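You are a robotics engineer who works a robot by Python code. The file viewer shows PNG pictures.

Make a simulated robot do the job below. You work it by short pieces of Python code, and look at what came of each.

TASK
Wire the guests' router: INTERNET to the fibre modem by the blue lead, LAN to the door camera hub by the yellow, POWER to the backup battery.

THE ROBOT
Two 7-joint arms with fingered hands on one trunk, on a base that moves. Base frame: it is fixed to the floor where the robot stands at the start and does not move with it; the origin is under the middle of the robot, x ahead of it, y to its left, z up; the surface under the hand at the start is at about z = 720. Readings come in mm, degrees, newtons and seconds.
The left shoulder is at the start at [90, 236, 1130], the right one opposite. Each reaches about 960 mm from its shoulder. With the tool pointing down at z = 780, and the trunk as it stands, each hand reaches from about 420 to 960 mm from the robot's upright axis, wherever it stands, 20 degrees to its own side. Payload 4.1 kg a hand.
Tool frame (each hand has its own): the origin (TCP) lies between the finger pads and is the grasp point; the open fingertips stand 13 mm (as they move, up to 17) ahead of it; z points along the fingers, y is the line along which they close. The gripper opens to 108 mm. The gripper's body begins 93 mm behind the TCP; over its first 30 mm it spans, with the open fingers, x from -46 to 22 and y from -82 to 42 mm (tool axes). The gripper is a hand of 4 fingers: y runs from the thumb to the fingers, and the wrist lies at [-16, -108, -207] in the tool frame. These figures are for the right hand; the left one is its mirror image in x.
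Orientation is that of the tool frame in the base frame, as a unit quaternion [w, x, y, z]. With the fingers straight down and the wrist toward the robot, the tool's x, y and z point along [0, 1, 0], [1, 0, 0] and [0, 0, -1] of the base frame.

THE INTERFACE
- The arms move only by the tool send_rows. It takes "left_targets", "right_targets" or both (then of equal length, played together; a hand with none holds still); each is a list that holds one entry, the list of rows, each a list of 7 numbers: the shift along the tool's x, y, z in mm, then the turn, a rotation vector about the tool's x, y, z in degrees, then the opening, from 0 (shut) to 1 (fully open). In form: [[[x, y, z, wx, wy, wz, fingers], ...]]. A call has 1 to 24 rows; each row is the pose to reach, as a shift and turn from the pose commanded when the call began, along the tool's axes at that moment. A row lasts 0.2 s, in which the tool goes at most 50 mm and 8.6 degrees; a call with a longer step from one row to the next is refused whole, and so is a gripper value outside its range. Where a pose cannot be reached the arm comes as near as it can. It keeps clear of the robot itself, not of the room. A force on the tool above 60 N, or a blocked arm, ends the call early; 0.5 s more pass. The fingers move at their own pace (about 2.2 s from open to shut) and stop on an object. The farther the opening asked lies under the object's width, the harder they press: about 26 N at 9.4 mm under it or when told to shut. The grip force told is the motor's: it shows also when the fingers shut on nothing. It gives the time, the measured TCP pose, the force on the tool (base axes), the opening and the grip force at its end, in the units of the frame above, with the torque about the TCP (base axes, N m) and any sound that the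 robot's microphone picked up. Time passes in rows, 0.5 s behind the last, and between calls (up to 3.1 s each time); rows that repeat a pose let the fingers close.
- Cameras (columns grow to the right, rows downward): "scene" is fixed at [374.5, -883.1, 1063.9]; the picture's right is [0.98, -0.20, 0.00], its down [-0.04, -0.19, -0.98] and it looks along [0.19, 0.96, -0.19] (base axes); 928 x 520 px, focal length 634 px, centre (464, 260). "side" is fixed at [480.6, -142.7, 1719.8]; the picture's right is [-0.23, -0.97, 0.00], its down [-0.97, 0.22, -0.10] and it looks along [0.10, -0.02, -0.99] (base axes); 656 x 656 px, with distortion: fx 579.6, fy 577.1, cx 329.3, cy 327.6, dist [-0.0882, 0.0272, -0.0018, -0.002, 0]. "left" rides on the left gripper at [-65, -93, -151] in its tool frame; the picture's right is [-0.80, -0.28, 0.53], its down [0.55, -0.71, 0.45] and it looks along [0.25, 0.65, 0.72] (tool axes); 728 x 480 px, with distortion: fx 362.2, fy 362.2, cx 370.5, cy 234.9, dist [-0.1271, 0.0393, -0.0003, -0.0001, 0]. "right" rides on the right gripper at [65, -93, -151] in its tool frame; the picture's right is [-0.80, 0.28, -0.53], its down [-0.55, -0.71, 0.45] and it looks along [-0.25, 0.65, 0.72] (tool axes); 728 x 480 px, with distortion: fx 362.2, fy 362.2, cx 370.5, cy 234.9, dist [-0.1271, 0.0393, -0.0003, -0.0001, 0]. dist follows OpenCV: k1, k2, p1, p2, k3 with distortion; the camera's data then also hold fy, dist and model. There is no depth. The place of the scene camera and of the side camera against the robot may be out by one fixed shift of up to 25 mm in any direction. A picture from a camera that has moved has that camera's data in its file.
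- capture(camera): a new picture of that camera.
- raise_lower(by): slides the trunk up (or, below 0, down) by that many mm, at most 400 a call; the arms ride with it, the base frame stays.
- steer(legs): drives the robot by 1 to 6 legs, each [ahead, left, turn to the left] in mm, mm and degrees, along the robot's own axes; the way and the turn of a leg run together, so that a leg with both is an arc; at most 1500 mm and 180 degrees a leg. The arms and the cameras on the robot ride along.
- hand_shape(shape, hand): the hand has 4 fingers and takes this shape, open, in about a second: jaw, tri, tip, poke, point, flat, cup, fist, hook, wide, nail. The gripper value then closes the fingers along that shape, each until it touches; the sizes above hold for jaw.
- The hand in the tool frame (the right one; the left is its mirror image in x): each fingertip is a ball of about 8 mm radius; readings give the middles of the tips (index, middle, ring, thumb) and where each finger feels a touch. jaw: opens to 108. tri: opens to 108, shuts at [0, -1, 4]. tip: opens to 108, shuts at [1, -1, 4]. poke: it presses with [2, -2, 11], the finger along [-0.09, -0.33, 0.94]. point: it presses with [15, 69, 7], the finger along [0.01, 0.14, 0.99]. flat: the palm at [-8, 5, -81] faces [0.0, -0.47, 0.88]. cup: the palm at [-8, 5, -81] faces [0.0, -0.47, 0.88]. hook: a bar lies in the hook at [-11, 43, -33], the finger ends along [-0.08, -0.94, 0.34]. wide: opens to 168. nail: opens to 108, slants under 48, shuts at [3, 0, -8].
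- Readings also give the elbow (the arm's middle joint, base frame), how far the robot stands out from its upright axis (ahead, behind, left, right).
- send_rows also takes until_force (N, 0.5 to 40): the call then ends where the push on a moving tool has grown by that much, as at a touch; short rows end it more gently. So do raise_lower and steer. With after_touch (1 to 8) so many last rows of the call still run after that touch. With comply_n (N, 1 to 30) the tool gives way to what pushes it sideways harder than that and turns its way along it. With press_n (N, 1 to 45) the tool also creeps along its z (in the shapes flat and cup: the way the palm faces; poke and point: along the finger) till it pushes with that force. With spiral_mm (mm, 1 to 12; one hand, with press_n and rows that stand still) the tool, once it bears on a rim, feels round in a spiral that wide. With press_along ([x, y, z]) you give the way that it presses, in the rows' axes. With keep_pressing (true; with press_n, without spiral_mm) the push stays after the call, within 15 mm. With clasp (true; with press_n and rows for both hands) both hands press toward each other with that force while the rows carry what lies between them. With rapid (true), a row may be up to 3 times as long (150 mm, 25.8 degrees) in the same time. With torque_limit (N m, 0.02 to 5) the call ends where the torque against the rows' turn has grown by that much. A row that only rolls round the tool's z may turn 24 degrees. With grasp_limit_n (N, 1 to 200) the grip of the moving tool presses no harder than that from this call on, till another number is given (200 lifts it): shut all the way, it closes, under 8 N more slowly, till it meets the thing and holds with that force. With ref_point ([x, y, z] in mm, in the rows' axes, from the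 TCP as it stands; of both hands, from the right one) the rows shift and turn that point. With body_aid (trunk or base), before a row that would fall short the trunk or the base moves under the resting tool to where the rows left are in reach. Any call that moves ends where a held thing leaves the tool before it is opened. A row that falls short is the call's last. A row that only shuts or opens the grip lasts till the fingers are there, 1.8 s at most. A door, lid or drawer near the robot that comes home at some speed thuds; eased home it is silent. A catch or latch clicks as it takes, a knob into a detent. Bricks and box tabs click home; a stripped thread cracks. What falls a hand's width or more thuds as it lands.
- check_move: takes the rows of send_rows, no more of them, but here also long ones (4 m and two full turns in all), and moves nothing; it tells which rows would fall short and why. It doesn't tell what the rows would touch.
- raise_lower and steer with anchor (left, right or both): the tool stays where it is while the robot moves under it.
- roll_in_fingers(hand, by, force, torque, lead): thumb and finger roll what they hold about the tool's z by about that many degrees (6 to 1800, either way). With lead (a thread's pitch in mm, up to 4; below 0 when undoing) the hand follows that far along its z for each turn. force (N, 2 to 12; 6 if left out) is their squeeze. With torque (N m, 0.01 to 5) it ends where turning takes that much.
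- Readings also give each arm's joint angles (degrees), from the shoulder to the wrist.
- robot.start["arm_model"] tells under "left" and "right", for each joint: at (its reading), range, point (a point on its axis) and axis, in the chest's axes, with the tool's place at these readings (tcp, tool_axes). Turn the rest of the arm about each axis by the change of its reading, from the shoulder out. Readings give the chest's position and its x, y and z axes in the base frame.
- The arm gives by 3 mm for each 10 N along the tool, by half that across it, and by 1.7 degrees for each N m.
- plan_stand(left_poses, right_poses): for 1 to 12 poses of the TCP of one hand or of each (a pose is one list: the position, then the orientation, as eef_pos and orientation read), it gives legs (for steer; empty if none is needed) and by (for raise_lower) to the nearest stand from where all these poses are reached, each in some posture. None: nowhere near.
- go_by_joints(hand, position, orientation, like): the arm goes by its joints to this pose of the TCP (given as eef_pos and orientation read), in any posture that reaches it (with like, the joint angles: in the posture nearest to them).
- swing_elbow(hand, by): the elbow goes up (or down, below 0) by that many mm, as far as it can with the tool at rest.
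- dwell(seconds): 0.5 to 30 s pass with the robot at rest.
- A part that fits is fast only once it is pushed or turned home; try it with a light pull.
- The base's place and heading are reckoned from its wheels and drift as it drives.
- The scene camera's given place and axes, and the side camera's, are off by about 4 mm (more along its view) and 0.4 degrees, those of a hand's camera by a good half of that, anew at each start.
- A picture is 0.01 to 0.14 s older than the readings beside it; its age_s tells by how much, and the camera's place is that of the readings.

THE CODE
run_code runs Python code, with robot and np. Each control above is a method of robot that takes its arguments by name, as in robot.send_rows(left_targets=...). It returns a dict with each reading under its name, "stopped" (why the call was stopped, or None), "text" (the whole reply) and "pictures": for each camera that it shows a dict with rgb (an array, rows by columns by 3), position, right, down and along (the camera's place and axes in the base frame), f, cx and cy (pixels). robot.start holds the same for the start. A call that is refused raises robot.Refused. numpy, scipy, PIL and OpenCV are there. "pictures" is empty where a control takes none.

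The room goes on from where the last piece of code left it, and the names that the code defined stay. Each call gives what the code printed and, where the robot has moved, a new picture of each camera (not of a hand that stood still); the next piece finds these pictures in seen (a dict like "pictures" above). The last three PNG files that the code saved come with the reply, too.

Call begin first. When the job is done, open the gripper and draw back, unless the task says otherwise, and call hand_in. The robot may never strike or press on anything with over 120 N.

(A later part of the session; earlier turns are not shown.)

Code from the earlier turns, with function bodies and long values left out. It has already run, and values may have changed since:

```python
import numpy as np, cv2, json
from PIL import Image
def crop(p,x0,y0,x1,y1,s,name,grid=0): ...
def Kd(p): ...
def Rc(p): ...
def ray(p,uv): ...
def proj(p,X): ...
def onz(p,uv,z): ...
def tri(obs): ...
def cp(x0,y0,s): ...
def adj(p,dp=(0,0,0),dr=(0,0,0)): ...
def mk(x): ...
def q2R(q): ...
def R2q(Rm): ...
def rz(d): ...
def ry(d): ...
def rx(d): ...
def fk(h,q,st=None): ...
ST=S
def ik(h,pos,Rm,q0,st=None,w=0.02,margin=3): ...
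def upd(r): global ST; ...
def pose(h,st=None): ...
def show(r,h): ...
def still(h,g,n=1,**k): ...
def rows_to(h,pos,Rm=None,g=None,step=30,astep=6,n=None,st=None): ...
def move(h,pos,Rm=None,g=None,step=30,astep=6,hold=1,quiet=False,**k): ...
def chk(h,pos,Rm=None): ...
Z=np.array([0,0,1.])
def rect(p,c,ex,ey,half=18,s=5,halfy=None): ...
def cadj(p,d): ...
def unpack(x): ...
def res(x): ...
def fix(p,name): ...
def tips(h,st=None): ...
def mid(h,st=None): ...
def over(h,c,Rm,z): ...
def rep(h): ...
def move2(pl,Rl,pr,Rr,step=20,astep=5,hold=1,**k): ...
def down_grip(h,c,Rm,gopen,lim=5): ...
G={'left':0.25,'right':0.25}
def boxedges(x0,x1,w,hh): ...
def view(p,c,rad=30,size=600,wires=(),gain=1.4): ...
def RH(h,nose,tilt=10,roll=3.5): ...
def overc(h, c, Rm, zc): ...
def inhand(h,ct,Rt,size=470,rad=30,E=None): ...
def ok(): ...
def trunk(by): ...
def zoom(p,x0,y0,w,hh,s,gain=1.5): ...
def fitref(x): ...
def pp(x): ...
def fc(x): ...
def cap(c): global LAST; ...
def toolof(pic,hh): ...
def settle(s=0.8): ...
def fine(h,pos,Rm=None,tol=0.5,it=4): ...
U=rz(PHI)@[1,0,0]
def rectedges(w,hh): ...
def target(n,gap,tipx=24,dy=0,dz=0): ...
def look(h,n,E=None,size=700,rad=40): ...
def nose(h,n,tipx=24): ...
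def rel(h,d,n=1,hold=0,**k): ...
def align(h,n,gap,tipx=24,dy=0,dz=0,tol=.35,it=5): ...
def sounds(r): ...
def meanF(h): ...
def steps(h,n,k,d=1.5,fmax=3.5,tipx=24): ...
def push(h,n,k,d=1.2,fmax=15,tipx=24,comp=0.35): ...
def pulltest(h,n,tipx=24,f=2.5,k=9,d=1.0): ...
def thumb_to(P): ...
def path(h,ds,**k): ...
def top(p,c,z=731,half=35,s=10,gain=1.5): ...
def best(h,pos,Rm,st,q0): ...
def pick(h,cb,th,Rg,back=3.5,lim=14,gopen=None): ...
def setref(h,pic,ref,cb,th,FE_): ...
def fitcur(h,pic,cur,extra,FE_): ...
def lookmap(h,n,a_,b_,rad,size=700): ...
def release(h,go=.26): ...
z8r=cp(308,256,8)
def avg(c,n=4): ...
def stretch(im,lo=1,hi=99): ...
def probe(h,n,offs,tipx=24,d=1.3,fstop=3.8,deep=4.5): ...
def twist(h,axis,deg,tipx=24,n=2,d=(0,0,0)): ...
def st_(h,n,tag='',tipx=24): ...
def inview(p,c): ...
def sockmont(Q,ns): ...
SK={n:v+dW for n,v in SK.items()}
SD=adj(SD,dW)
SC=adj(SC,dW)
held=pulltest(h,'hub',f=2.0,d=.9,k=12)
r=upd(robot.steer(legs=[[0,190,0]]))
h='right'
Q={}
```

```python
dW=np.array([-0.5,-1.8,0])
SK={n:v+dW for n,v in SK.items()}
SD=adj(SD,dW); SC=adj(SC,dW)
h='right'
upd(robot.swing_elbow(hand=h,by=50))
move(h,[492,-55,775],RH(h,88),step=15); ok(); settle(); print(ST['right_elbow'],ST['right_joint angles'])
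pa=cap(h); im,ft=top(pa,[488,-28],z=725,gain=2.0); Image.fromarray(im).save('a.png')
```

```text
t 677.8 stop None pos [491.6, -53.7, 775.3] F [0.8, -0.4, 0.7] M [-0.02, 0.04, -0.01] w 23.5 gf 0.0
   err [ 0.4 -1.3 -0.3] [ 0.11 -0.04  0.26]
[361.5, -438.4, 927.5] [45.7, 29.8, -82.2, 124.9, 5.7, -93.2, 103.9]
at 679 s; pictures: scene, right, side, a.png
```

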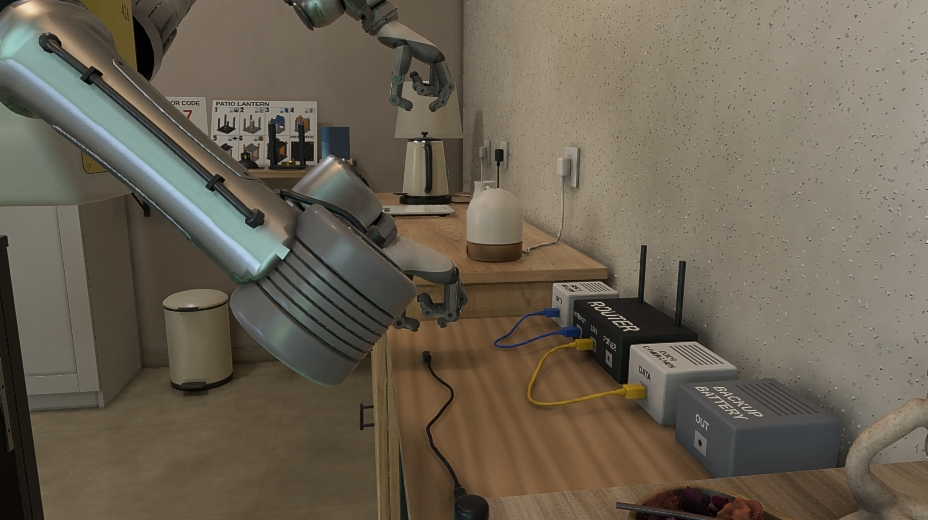

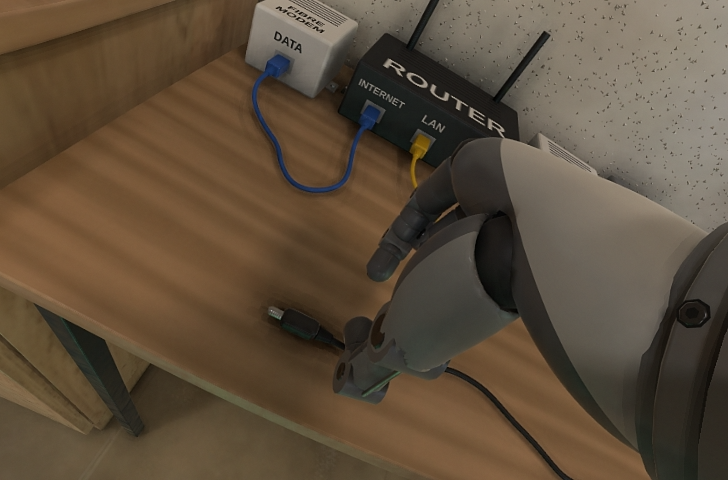

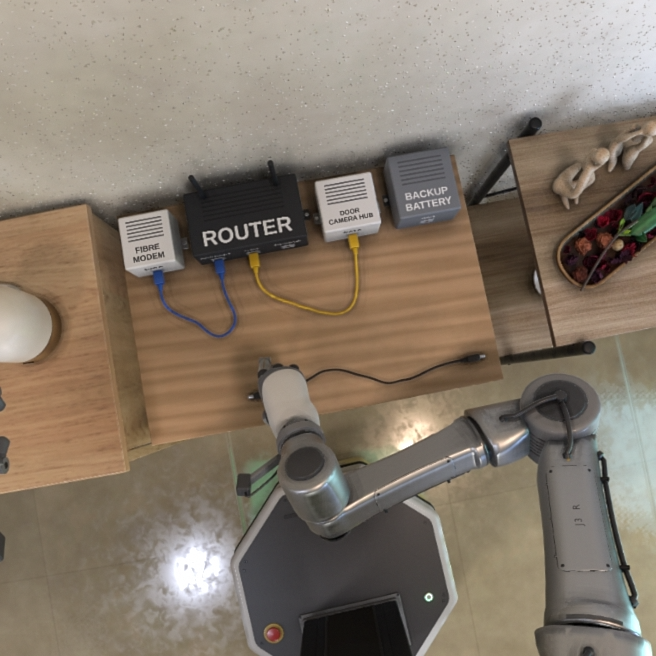

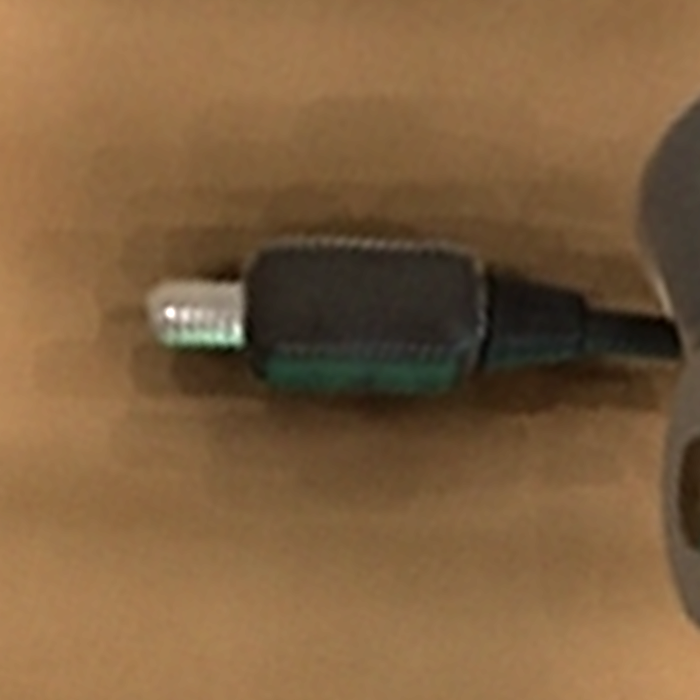

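```python
h='right'
cb=ft(364,319); cb[2]=725.2; th=88.2; print(cb)
upd(robot.swing_elbow(hand=h,by=70)); print(ST['right_joint angles'],ST['right_elbow']); settle()
POW=boxedges(-12,12,11,11)+boxedges(12,22,5.6,5.6)
Rg=RH(h,th)
move(h,overc(h,cb-rz(th)@[3.5,0,0],Rg,755),Rg,step=10); ok(); settle()
w=[(POW,cb,rz(th))]
Image.fromarray(np.hstack([view(cap(h),cb,wires=w,gain=2.0)[0],view(cap('scene'),cb,wires=w)[0]])).save('b.png')
pick(h,cb,th,Rg)
pl0=cap(h); ps0=cap('scene')
Image.fromarray(np.hstack([zoom(pl0,308,256,88,66,8,2.2),view(ps0,cb,size=528)[0]])).save('a.png')
```

```text
[491.1 -29.4 725.2]
[58.8, 32.9, -95.3, 126.0, 10.7, -89.4, 119.0] [407.7, -438.6, 1000.9]
t 681.5 stop None pos [493.3, -32.9, 748.9] F [-0.3, -0.5, -0.3] M [0.03, 0.01, -0.02] w 23.5 gf 0.1
   err [-1.66  0.18 -1.91] [ 0.03 -0.1   0.29]
t 687.0 stop None pos [491.6, -32.2, 721.8] F [-0.6, 1.2, 2.7] M [-0.01, 0.06, -0.01] w 25.0 gf 0.1
   tips [2.4, 19.8, -7.8] [0.0, -20.0, -9.0] touch [None, None, None, [-4.1, -14.8, -0.8]] []
[[510.85 -31.71 731.18]
 [471.03 -33.15 729.34]]
t 689.6 stop None pos [490.9, -31.5, 720.3] F [-0.3, -0.5, 2.6] M [0.0, 0.01, -0.01] w 7.9 gf 5.0
   tips [2.6, 10.3, -6.6] [1.3, -12.7, -9.5] touch [[2.5, 4.5, -7.2], None, None, [0.9, -7.3, -5.6]] []
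[[500.76 -30.36 727.91]
 [477.59 -31.48 729.03]]
t 691.3 stop None pos [490.9, -32.0, 720.2] F [0.2, -0.1, 3.3] M [0.0, 0.0, 0.04] w 7.3 gf 14.1
   tips [2.9, 9.9, -7.0] [1.8, -12.6, -8.9] touch [[2.0, 6.2, -7.7], None, None, [-0.3, -6.7, -5.9]] []
[[500.34 -30.6  728.23]
 [477.74 -31.37 728.43]]
at 691 s; pictures: scene, right, side, b.png, a.png
```

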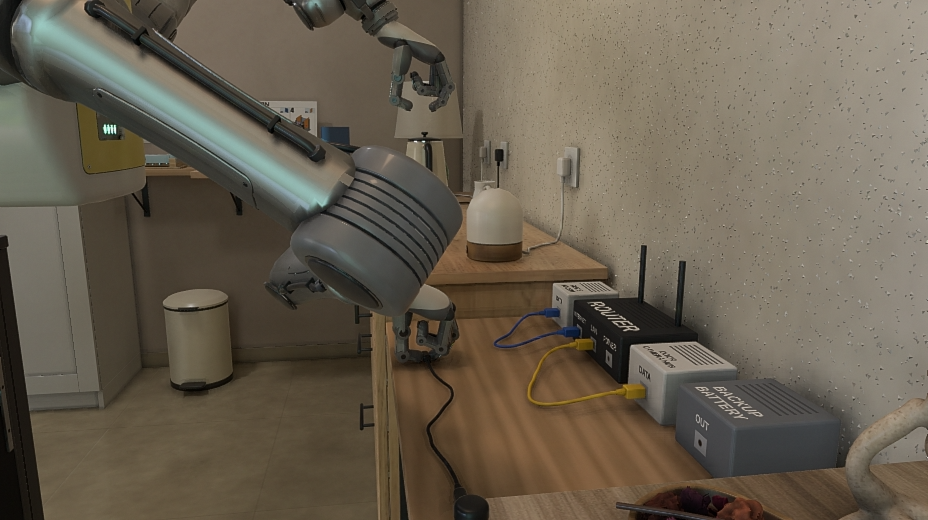

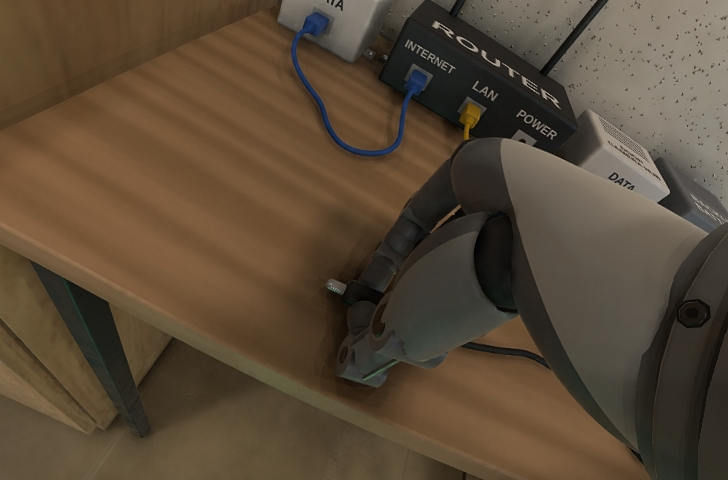

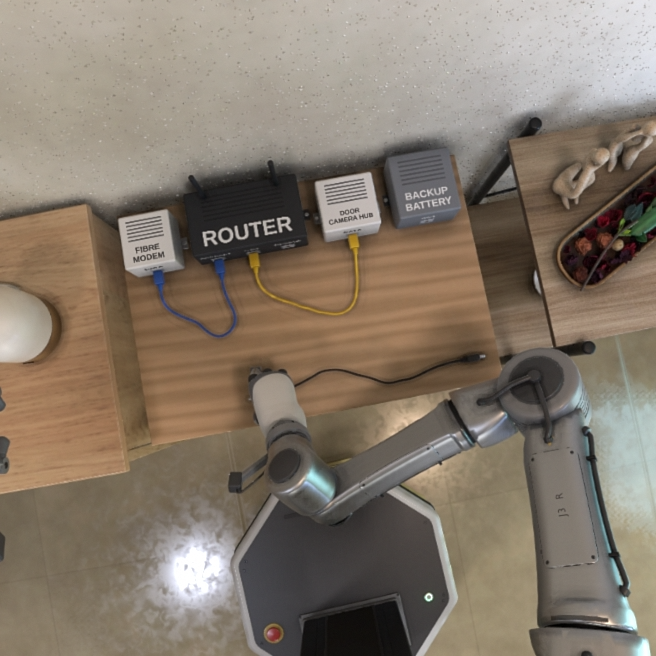

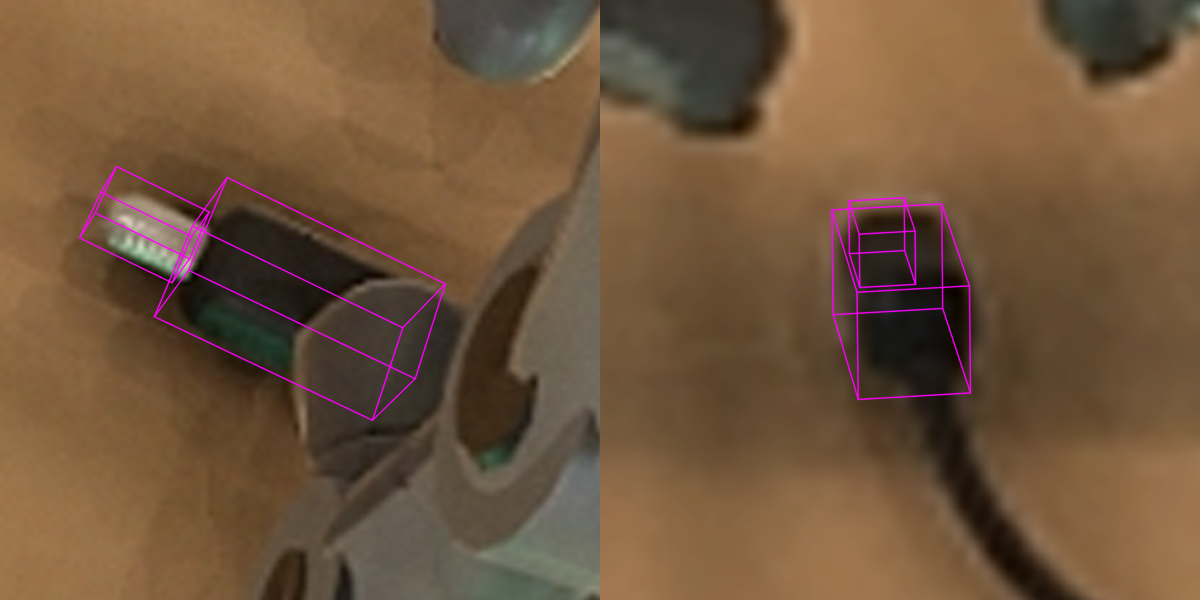

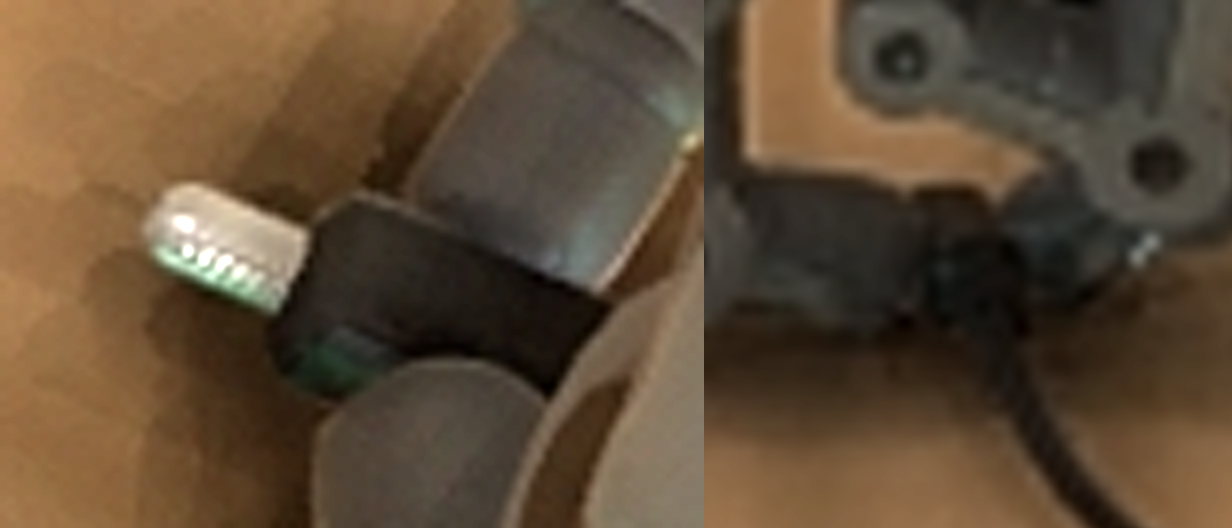

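```python
h='right'
FP={'T':[19.2,0,0],'B':[12,0,0],'P1':[8,-4.2,4.8],'P2':[-8,-4.2,4.8]}
ref={k:np.array(z8r(*v)) for k,v in {'T':(188,226),'B':(297,272),'P1':(365,192),'P2':(605,295)}.items()}
ct0,Rt0,bias=setref(h,pl0,ref,cb,th,FP); ct,Rt=ct0,Rt0; print(ct0)
rel(h,Z*6,n=3,hold=1); rep(h); ok()
still(h,0,5,grasp_limit_n=20); rep(h); ok()
rel(h,Z*20,n=4); ok()
for pos,n in (([520,-38,785],80),([600,-65,790],50),([655,-108,785],20)):
    move(h,pos,RH(h,n),step=6,astep=3); ok()
print(ST['right_joint angles'],ST['right_elbow'])
print(chk(h,*target('pow',28,tipx=22,dz=25)))
move(h,*target('pow',28,tipx=22,dz=25),step=5,astep=3); ok(); settle(); rep(h); print(ST['right_joint angles'],ST['right_elbow'])
```

```text
ref [491.97 -29.57  94.72] [-1.25  0.01 -1.64 -0.55  2.25  0.99  0.74 -0.58]
[ 3.02  0.56 -5.03]
t 692.3 stop None pos [491.9, -31.9, 725.7] F [-0.3, -0.6, 0.1] M [-0.01, -0.02, 0.01] w 5.7 gf 6.1
   tips [3.4, 11.3, -7.3] [1.3, -10.9, -8.6] touch [[3.2, 5.6, -6.8], None, None, [2.1, -5.7, -8.9]] []
t 693.4 stop None pos [492.0, -32.0, 725.5] F [0.1, 0.1, -1.1] M [0.03, -0.01, 0.03] w 6.2 gf 9.2
   tips [3.4, 11.3, -7.3] [1.3, -10.9, -8.6] touch [[2.5, 5.9, -6.7], None, None, [1.1, -6.2, -7.7]] []
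t 697.0 stop None pos [520.5, -38.4, 786.4] F [-0.6, -0.3, 0.0] M [0.0, -0.01, -0.02] w 6.8 gf 8.9
   err [-0.5  0.4 -1.4] [-0.17 -0.18 -0.18]
t 700.5 stop None pos [599.2, -64.1, 789.1] F [-0.2, 1.2, 0.3] M [0.06, -0.02, 0.02] w 7.4 gf 8.9
   err [ 0.8 -0.9  0.9] [0.38 0.33 0.05]
t 703.6 stop None pos [655.1, -108.5, 784.6] F [0.6, 0.2, -0.1] M [-0.02, 0.0, -0.02] w 7.3 gf 8.8
   err [-0.1  0.5  0.4] [-0.42 -0.31  0.26]
[60.9, 16.6, -74.3, 87.7, 33.3, -115.8, 148.2] [424.6, -329.1, 991.7]
every row is in reach
right fingertips at the last pose, as now bent (base frame): [[674.0, -141.0, 772.0], [655.0, -120.0, 824.0], [637.0, -115.0, 828.0], [676.0, -118.0, 772.0]]
t 706.4 stop None pos [673.2, -130.2, 763.2] F [-0.3, -0.2, -0.4] M [-0.01, -0.02, -0.04] w 5.9 gf 9.1
   err [0.62 0.44 0.09] [-0.23 -0.12 -0.19]
t 707.2 stop None pos [673.2, -130.1, 763.2] F [0.8, 0.4, -0.1] M [0.01, -0.02, 0.02] w 5.7 gf 9.0
   tips [3.4, 11.3, -7.3] [2.0, -12.2, -8.9] touch [[2.8, 5.7, -6.8], None, None, [1.1, -6.2, -6.7]] []
[68.0, 11.0, -78.4, 67.8, 53.0, -115.9, 169.7] [443.1, -277.5, 1022.0]
at 707 s; pictures: scene, right, side
```

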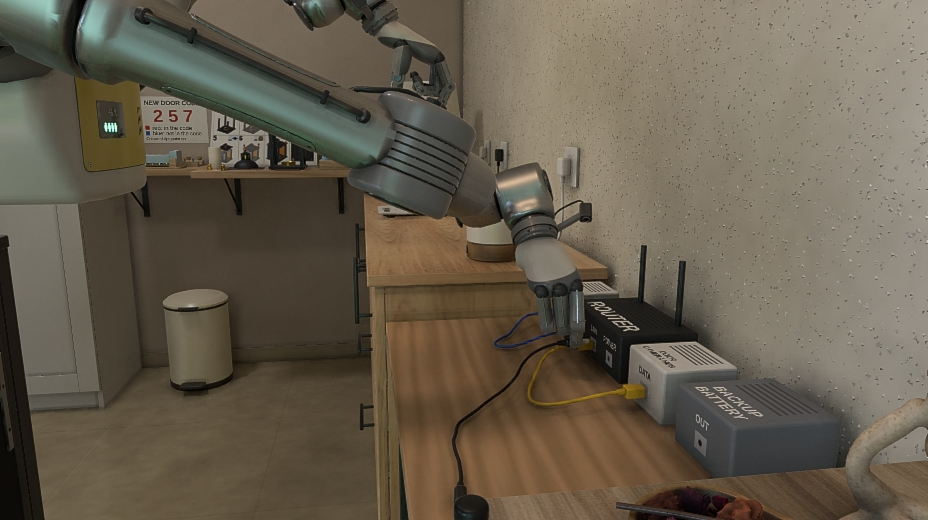

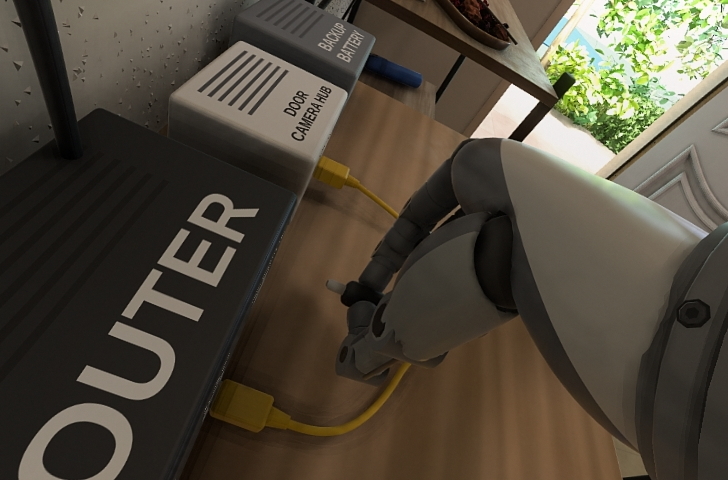

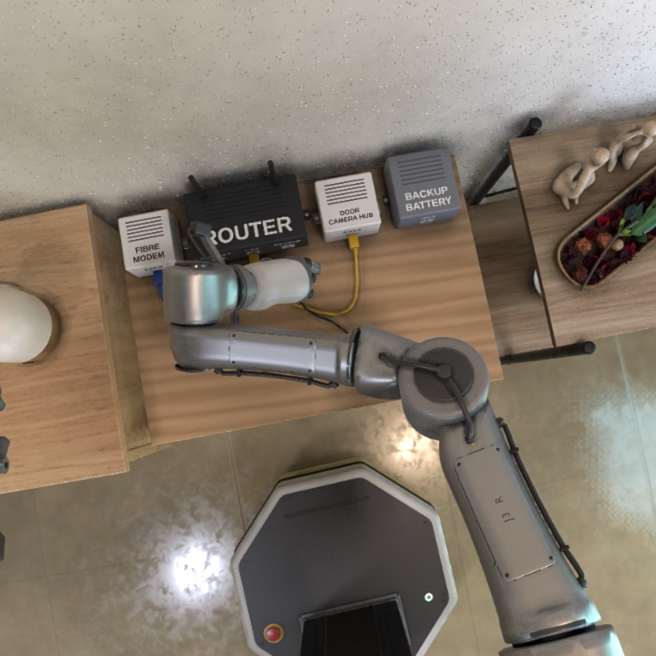

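```python
h='right'
circ=lambda r,x=0:[(np.array([x,r*np.cos(t),r*np.sin(t)]),np.array([x,r*np.cos(t+np.pi/6),r*np.sin(t+np.pi/6)])) for t in np.arange(12)*np.pi/6]
SOCKE=circ(3.3)+rectedges(22,18)
move(h,*target('pow',36,tipx=22,dz=2),step=5,astep=3); ok(); settle(); rep(h)
pl=avg(h,2); ps=avg('scene')
Image.fromarray(np.hstack([zoom(pl0,308,256,88,66,8,2.2),zoom(pl,308,256,88,66,8,2.8)])).save('a.png')
Image.fromarray(look(h,'pow',E=POW,rad=46)).save('b.png')
p1,R1=toolof(pl,h); c=p1+R1@ct
v1,fb=view(ps,c+U*4,rad=30,size=700,gain=1); v2,_=view(ps,c+U*4,rad=30,size=700,gain=2.0,wires=[(POW,c,R1@Rt)])
Image.fromarray(np.hstack([stretch(v1,1,96),v2])).save('c.png')
```

```text
t 708.9 stop None pos [666.4, -129.5, 739.3] F [-1.1, 0.1, 0.1] M [0.01, -0.03, -0.02] w 5.9 gf 8.9
   err [-0.58  0.07  0.99] [ 0.14  0.32 -0.07]
t 709.7 stop None pos [666.5, -129.5, 739.5] F [0.3, 0.6, 0.2] M [-0.01, 0.04, 0.02] w 5.7 gf 8.9
   tips [3.4, 11.3, -7.3] [2.0, -12.2, -8.9] touch [[1.9, 6.7, -6.8], None, None, [0.9, -5.8, -7.1]] []
at 710 s; pictures: scene, right, side, a.png, b.png, c.png
```

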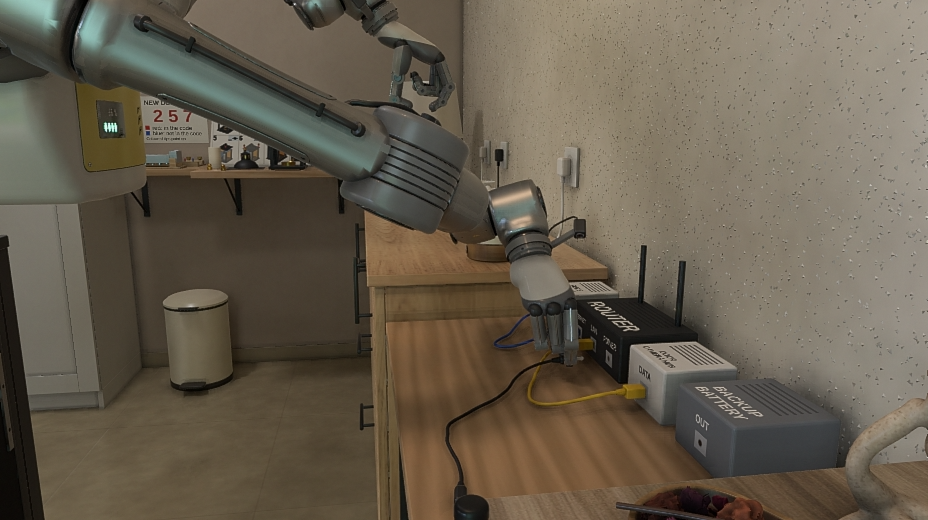

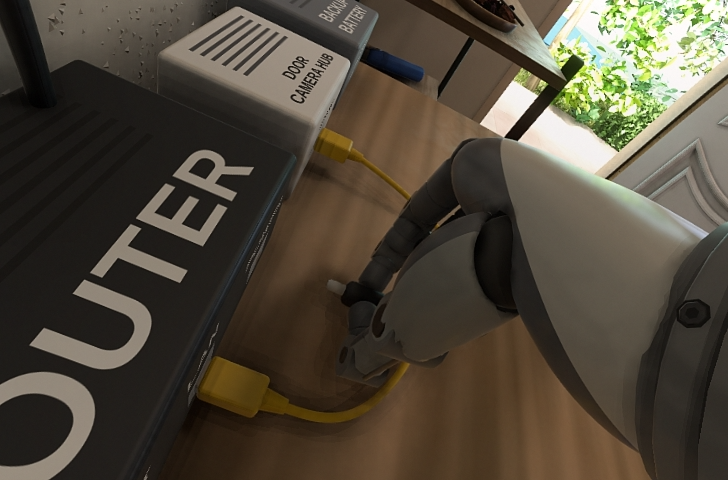

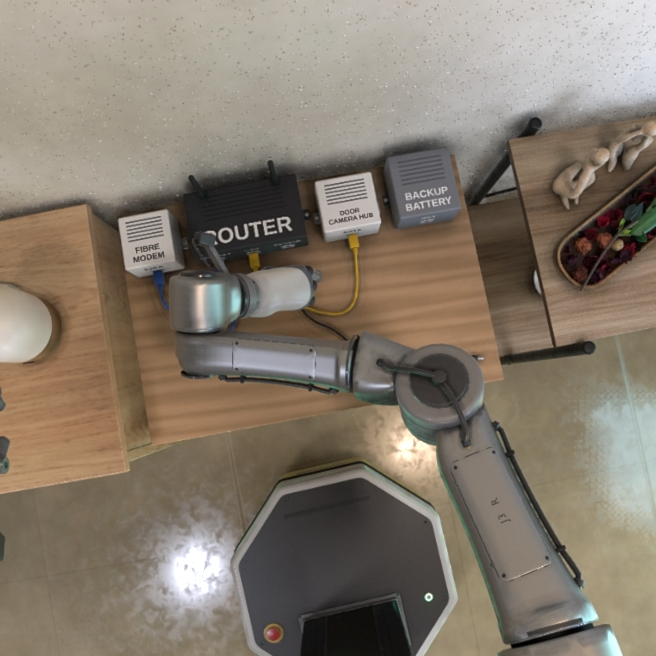

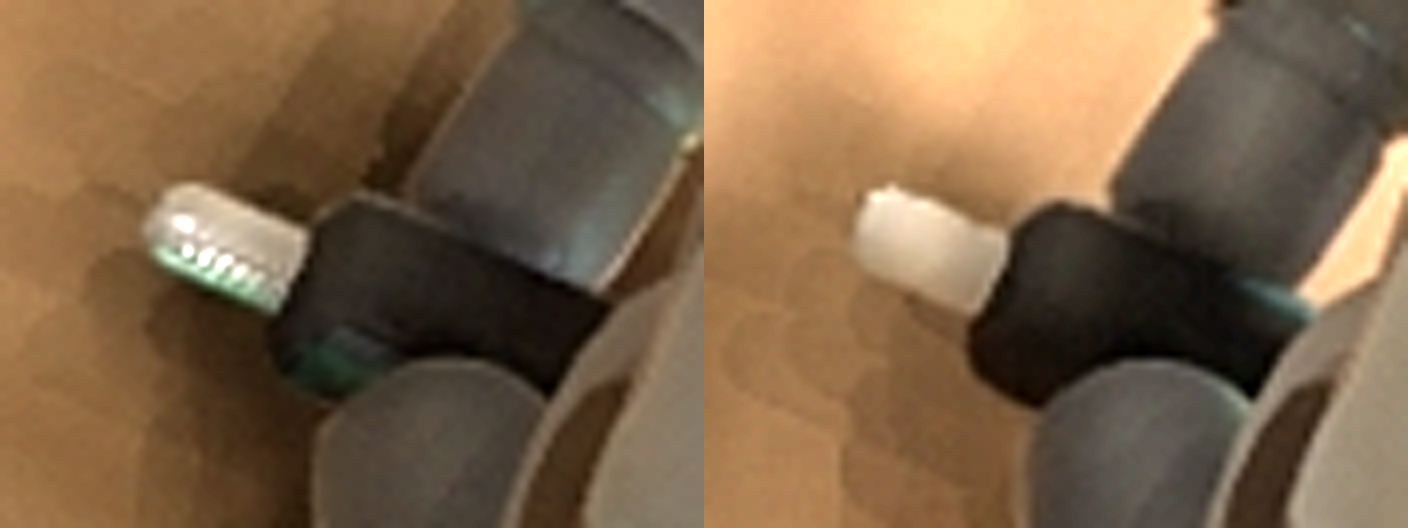

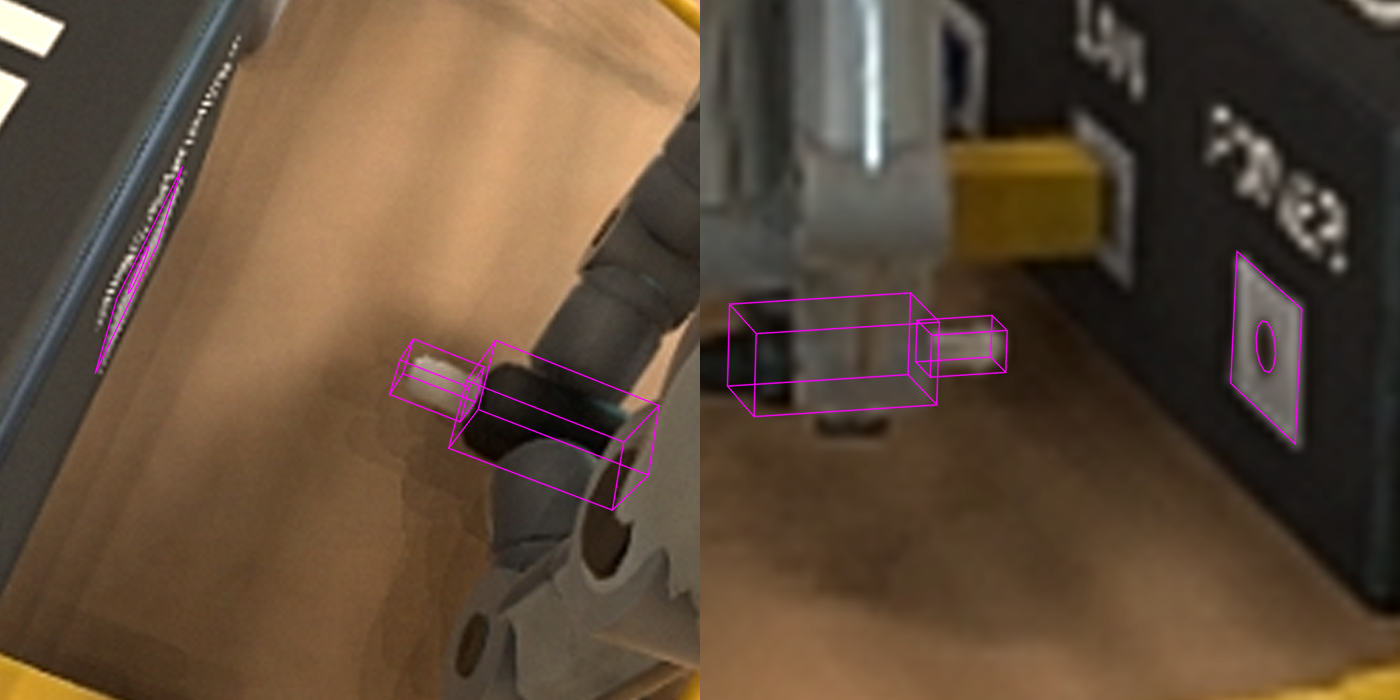

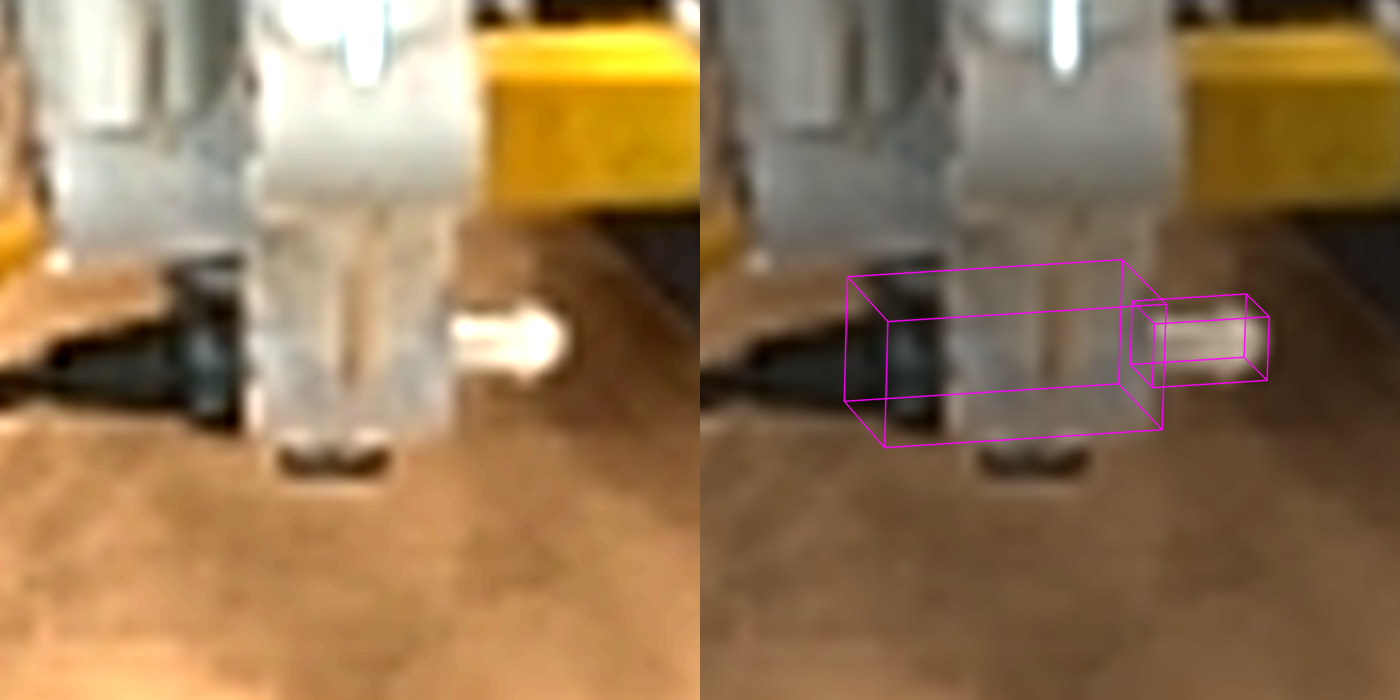

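```python
h='right'
cur={k:np.array(z8r(*v)) for k,v in {'T':(192,232),'B':(292,273),'P1':(362,198),'P2':(607,303)}.items()}
ct,Rt=fitcur(h,pl,cur,[(ps,[19.2,0,0],fb(535,342),[1.,.25]),(ps,[-17,0,0],fb(115,368),[2,.3])],FP); print(ct,nose(h,'pow',22))
still(h,0,4,grasp_limit_n=28); rep(h); settle(.5)
move(h,*target('pow',4.5,tipx=22,dz=0,dy=0.4),step=3,astep=1,hold=1); ok(); settle(); print(nose(h,'pow',22),ST.get('right_touch'))
Image.fromarray(look(h,'pow',E=POW,rad=30)).save('b.png')
rel(h,U*1.5,n=1)
print(probe(h,'pow',[(0,0)],tipx=22,d=1.2,deep=4))
Image.fromarray(look(h,'pow',E=POW,rad=30)).save('a.png')
```

```text
fit [-0.11  0.22 -0.33 -0.83  0.05 -0.53] [-1.6  -0.85  1.5   1.2   0.95 -0.18 -0.95 -0.28 -0.77  0.12 -0.31 -0.19 -0.09  0.18 -0.27 -0.33  0.01 -0.13]
[ 2.84  0.33 -4.75] (array([-35.46,   0.01,   1.  ]), array([-0.95, -0.28, -0.46]))
t 711.0 stop None pos [666.5, -129.5, 739.5] F [-0.1, -0.5, 0.4] M [0.04, -0.03, 0.0] w 6.7 gf 11.9
   tips [2.4, 9.8, -6.8] [2.0, -12.2, -8.9] touch [[2.5, 6.0, -6.6], None, None, [1.2, -6.0, -7.5]] []
t 714.4 stop None pos [698.0, -131.0, 739.7] F [-0.3, 0.2, 0.4] M [0.0, -0.01, -0.03] w 6.6 gf 11.0
   err [-0.58  0.49 -1.08] [0.29 0.16 0.19]
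(array([-3.91, -0.12,  1.15]), array([-0.29, -0.18, -0.18])) [[1.7, 5.8, -6.9], None, None, [1.5, -5.7, -8.0]]
[0. 0.] [-0.36  1.03  0.15] F [ 0.01 -0.16 -0.35] gf 11.5 None []
[0. 0.] [0.08 0.15 2.95] F [-0.19  0.01 -0.52] gf 11.9 None []
[0. 0.] [1.08 0.09 0.85] F [ 0.22  0.08 -0.1 ] gf 12.1 None []
[0. 0.] [2.26 0.54 0.25] F [-0.48 -0.18 -0.27] gf 11.3 None []
[0. 0.] [ 3.12 -0.88  2.05] F [-1.68 -1.75 -0.84] gf 25.8 None []
[0. 0.] [4.08 0.16 0.95] F [-2.26 -0.9  -0.33] gf 18.4 None []
True
at 728 s; pictures: scene, right, side, b.png, a.png
```

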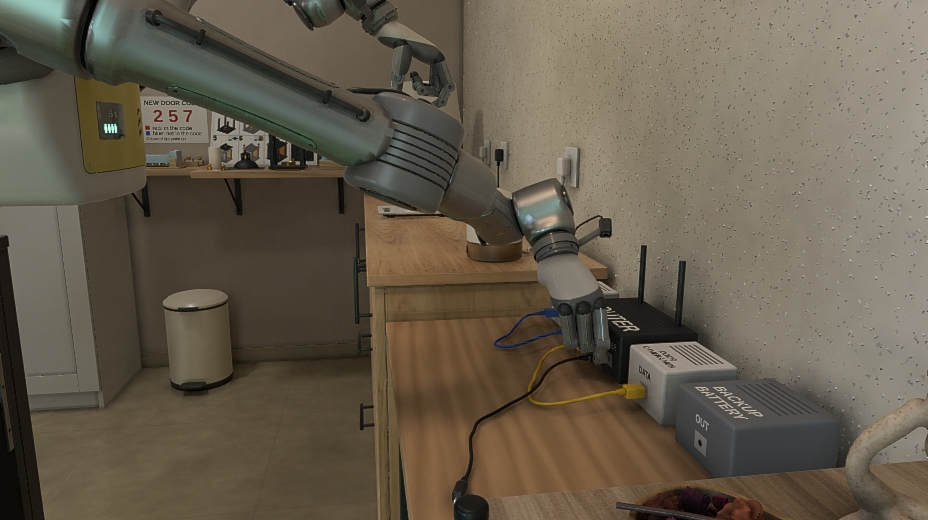

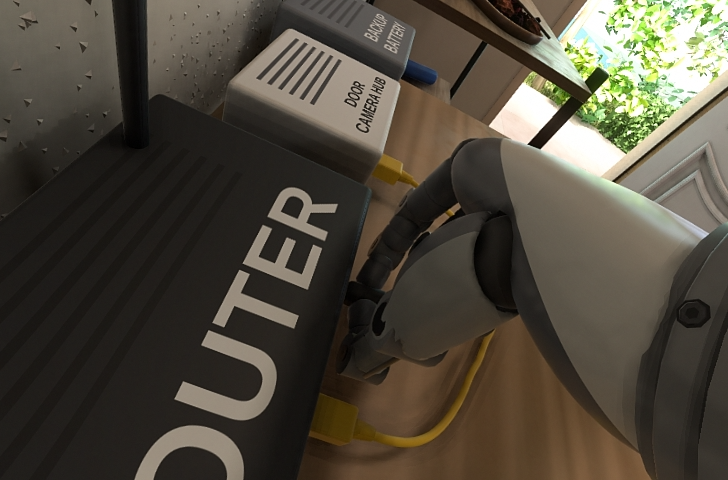

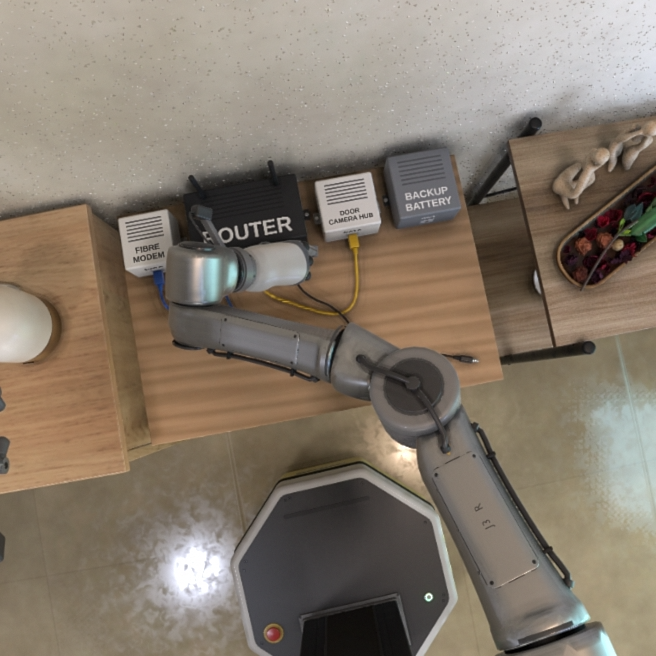

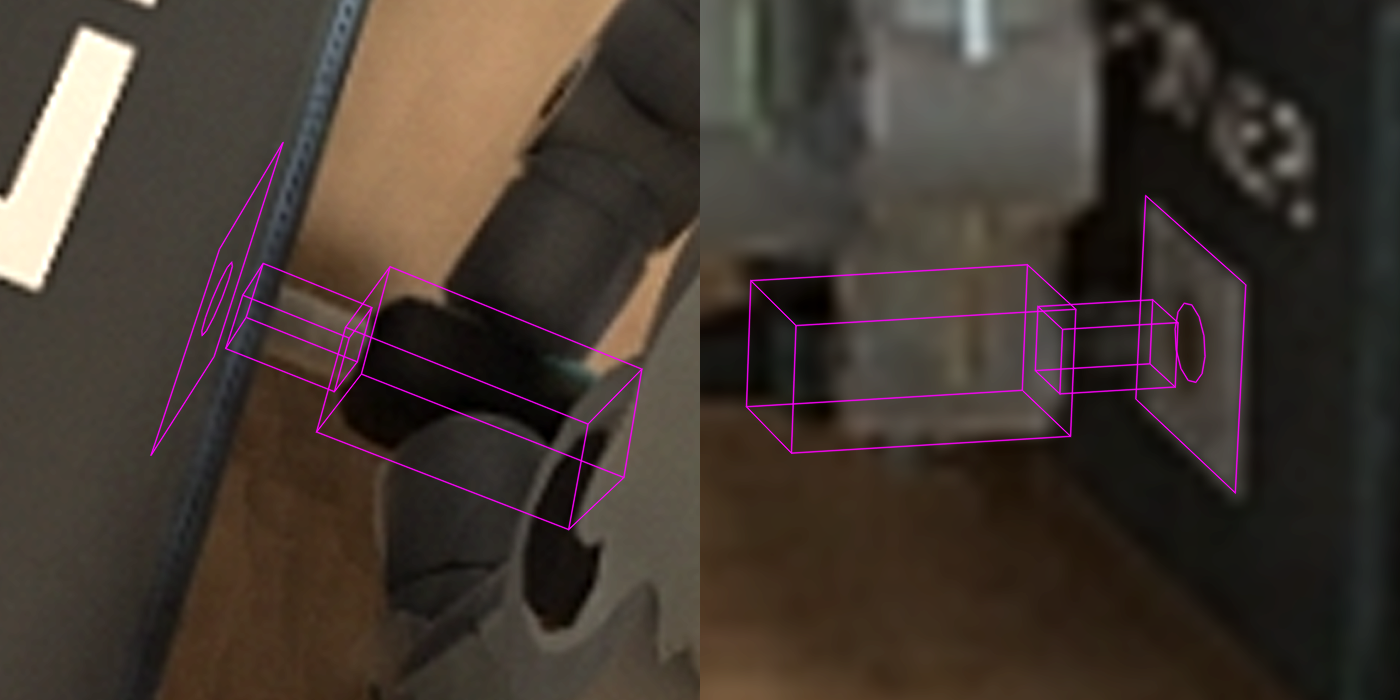

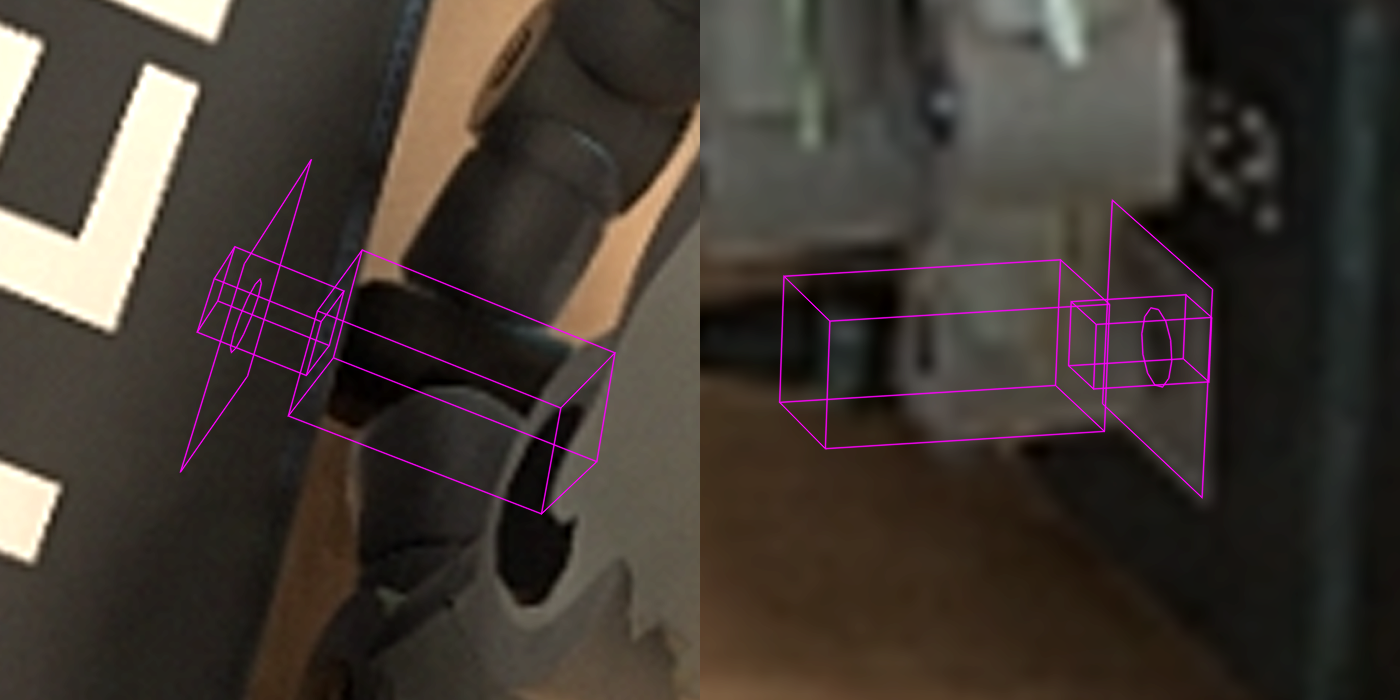

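```python
print(nose('right','pow',22), G)
```

```text
(array([4.08, 0.16, 0.95]), array([-0.28, -0.18, -0.3 ])) {'left': 0.24, 'right': 0}
at 728 s; pictures: none, as the robot has not moved
```

```python
push('right','pow',12,d=1.2,fmax=18,tipx=22)
Image.fromarray(look('right','pow',E=POW,rad=35)).save('l.png')
```

```text
[ 4.64 -1.21  2.65] [-0.28 -0.18 -0.3 ] F [-4.93 -0.91 -0.28] w 5.8 gf 26.0 None []
[4.37 0.33 1.25] [-0.29 -0.18 -0.18] F [-6.54  0.11 -0.09] w 5.9 gf 25.9 None []
[ 6.43 -0.94  0.85] [-0.28 -0.18 -0.3 ] F [-7.98 -0.66  0.11] w 5.8 gf 26.2 None []
[ 7.6  -0.39  1.05] [-0.28 -0.18 -0.3 ] F [-10.95  -0.36   0.42] w 6.0 gf 26.1 None []
[6.68 0.27 0.55] [-0.28 -0.18 -0.3 ] F [-13.43  -0.41   0.37] w 5.5 gf 26.0 None []
[6.98 0.33 0.95] [-0.29 -0.18 -0.18] F [-15.03  -0.27  -0.75] w 5.5 gf 25.7 None []
[ 9.85 -1.35  0.95] [-0.29 -0.18 -0.18] F [-16.42  -0.28  -0.09] w 5.6 gf 25.9 None []
[10.61 -0.32  0.35] [-0.29 -0.18 -0.18] F [-11.07  -1.37   0.28] w 5.9 gf 26.5 None ['heard: snap']
at 743 s; pictures: scene, right, side, l.png
```

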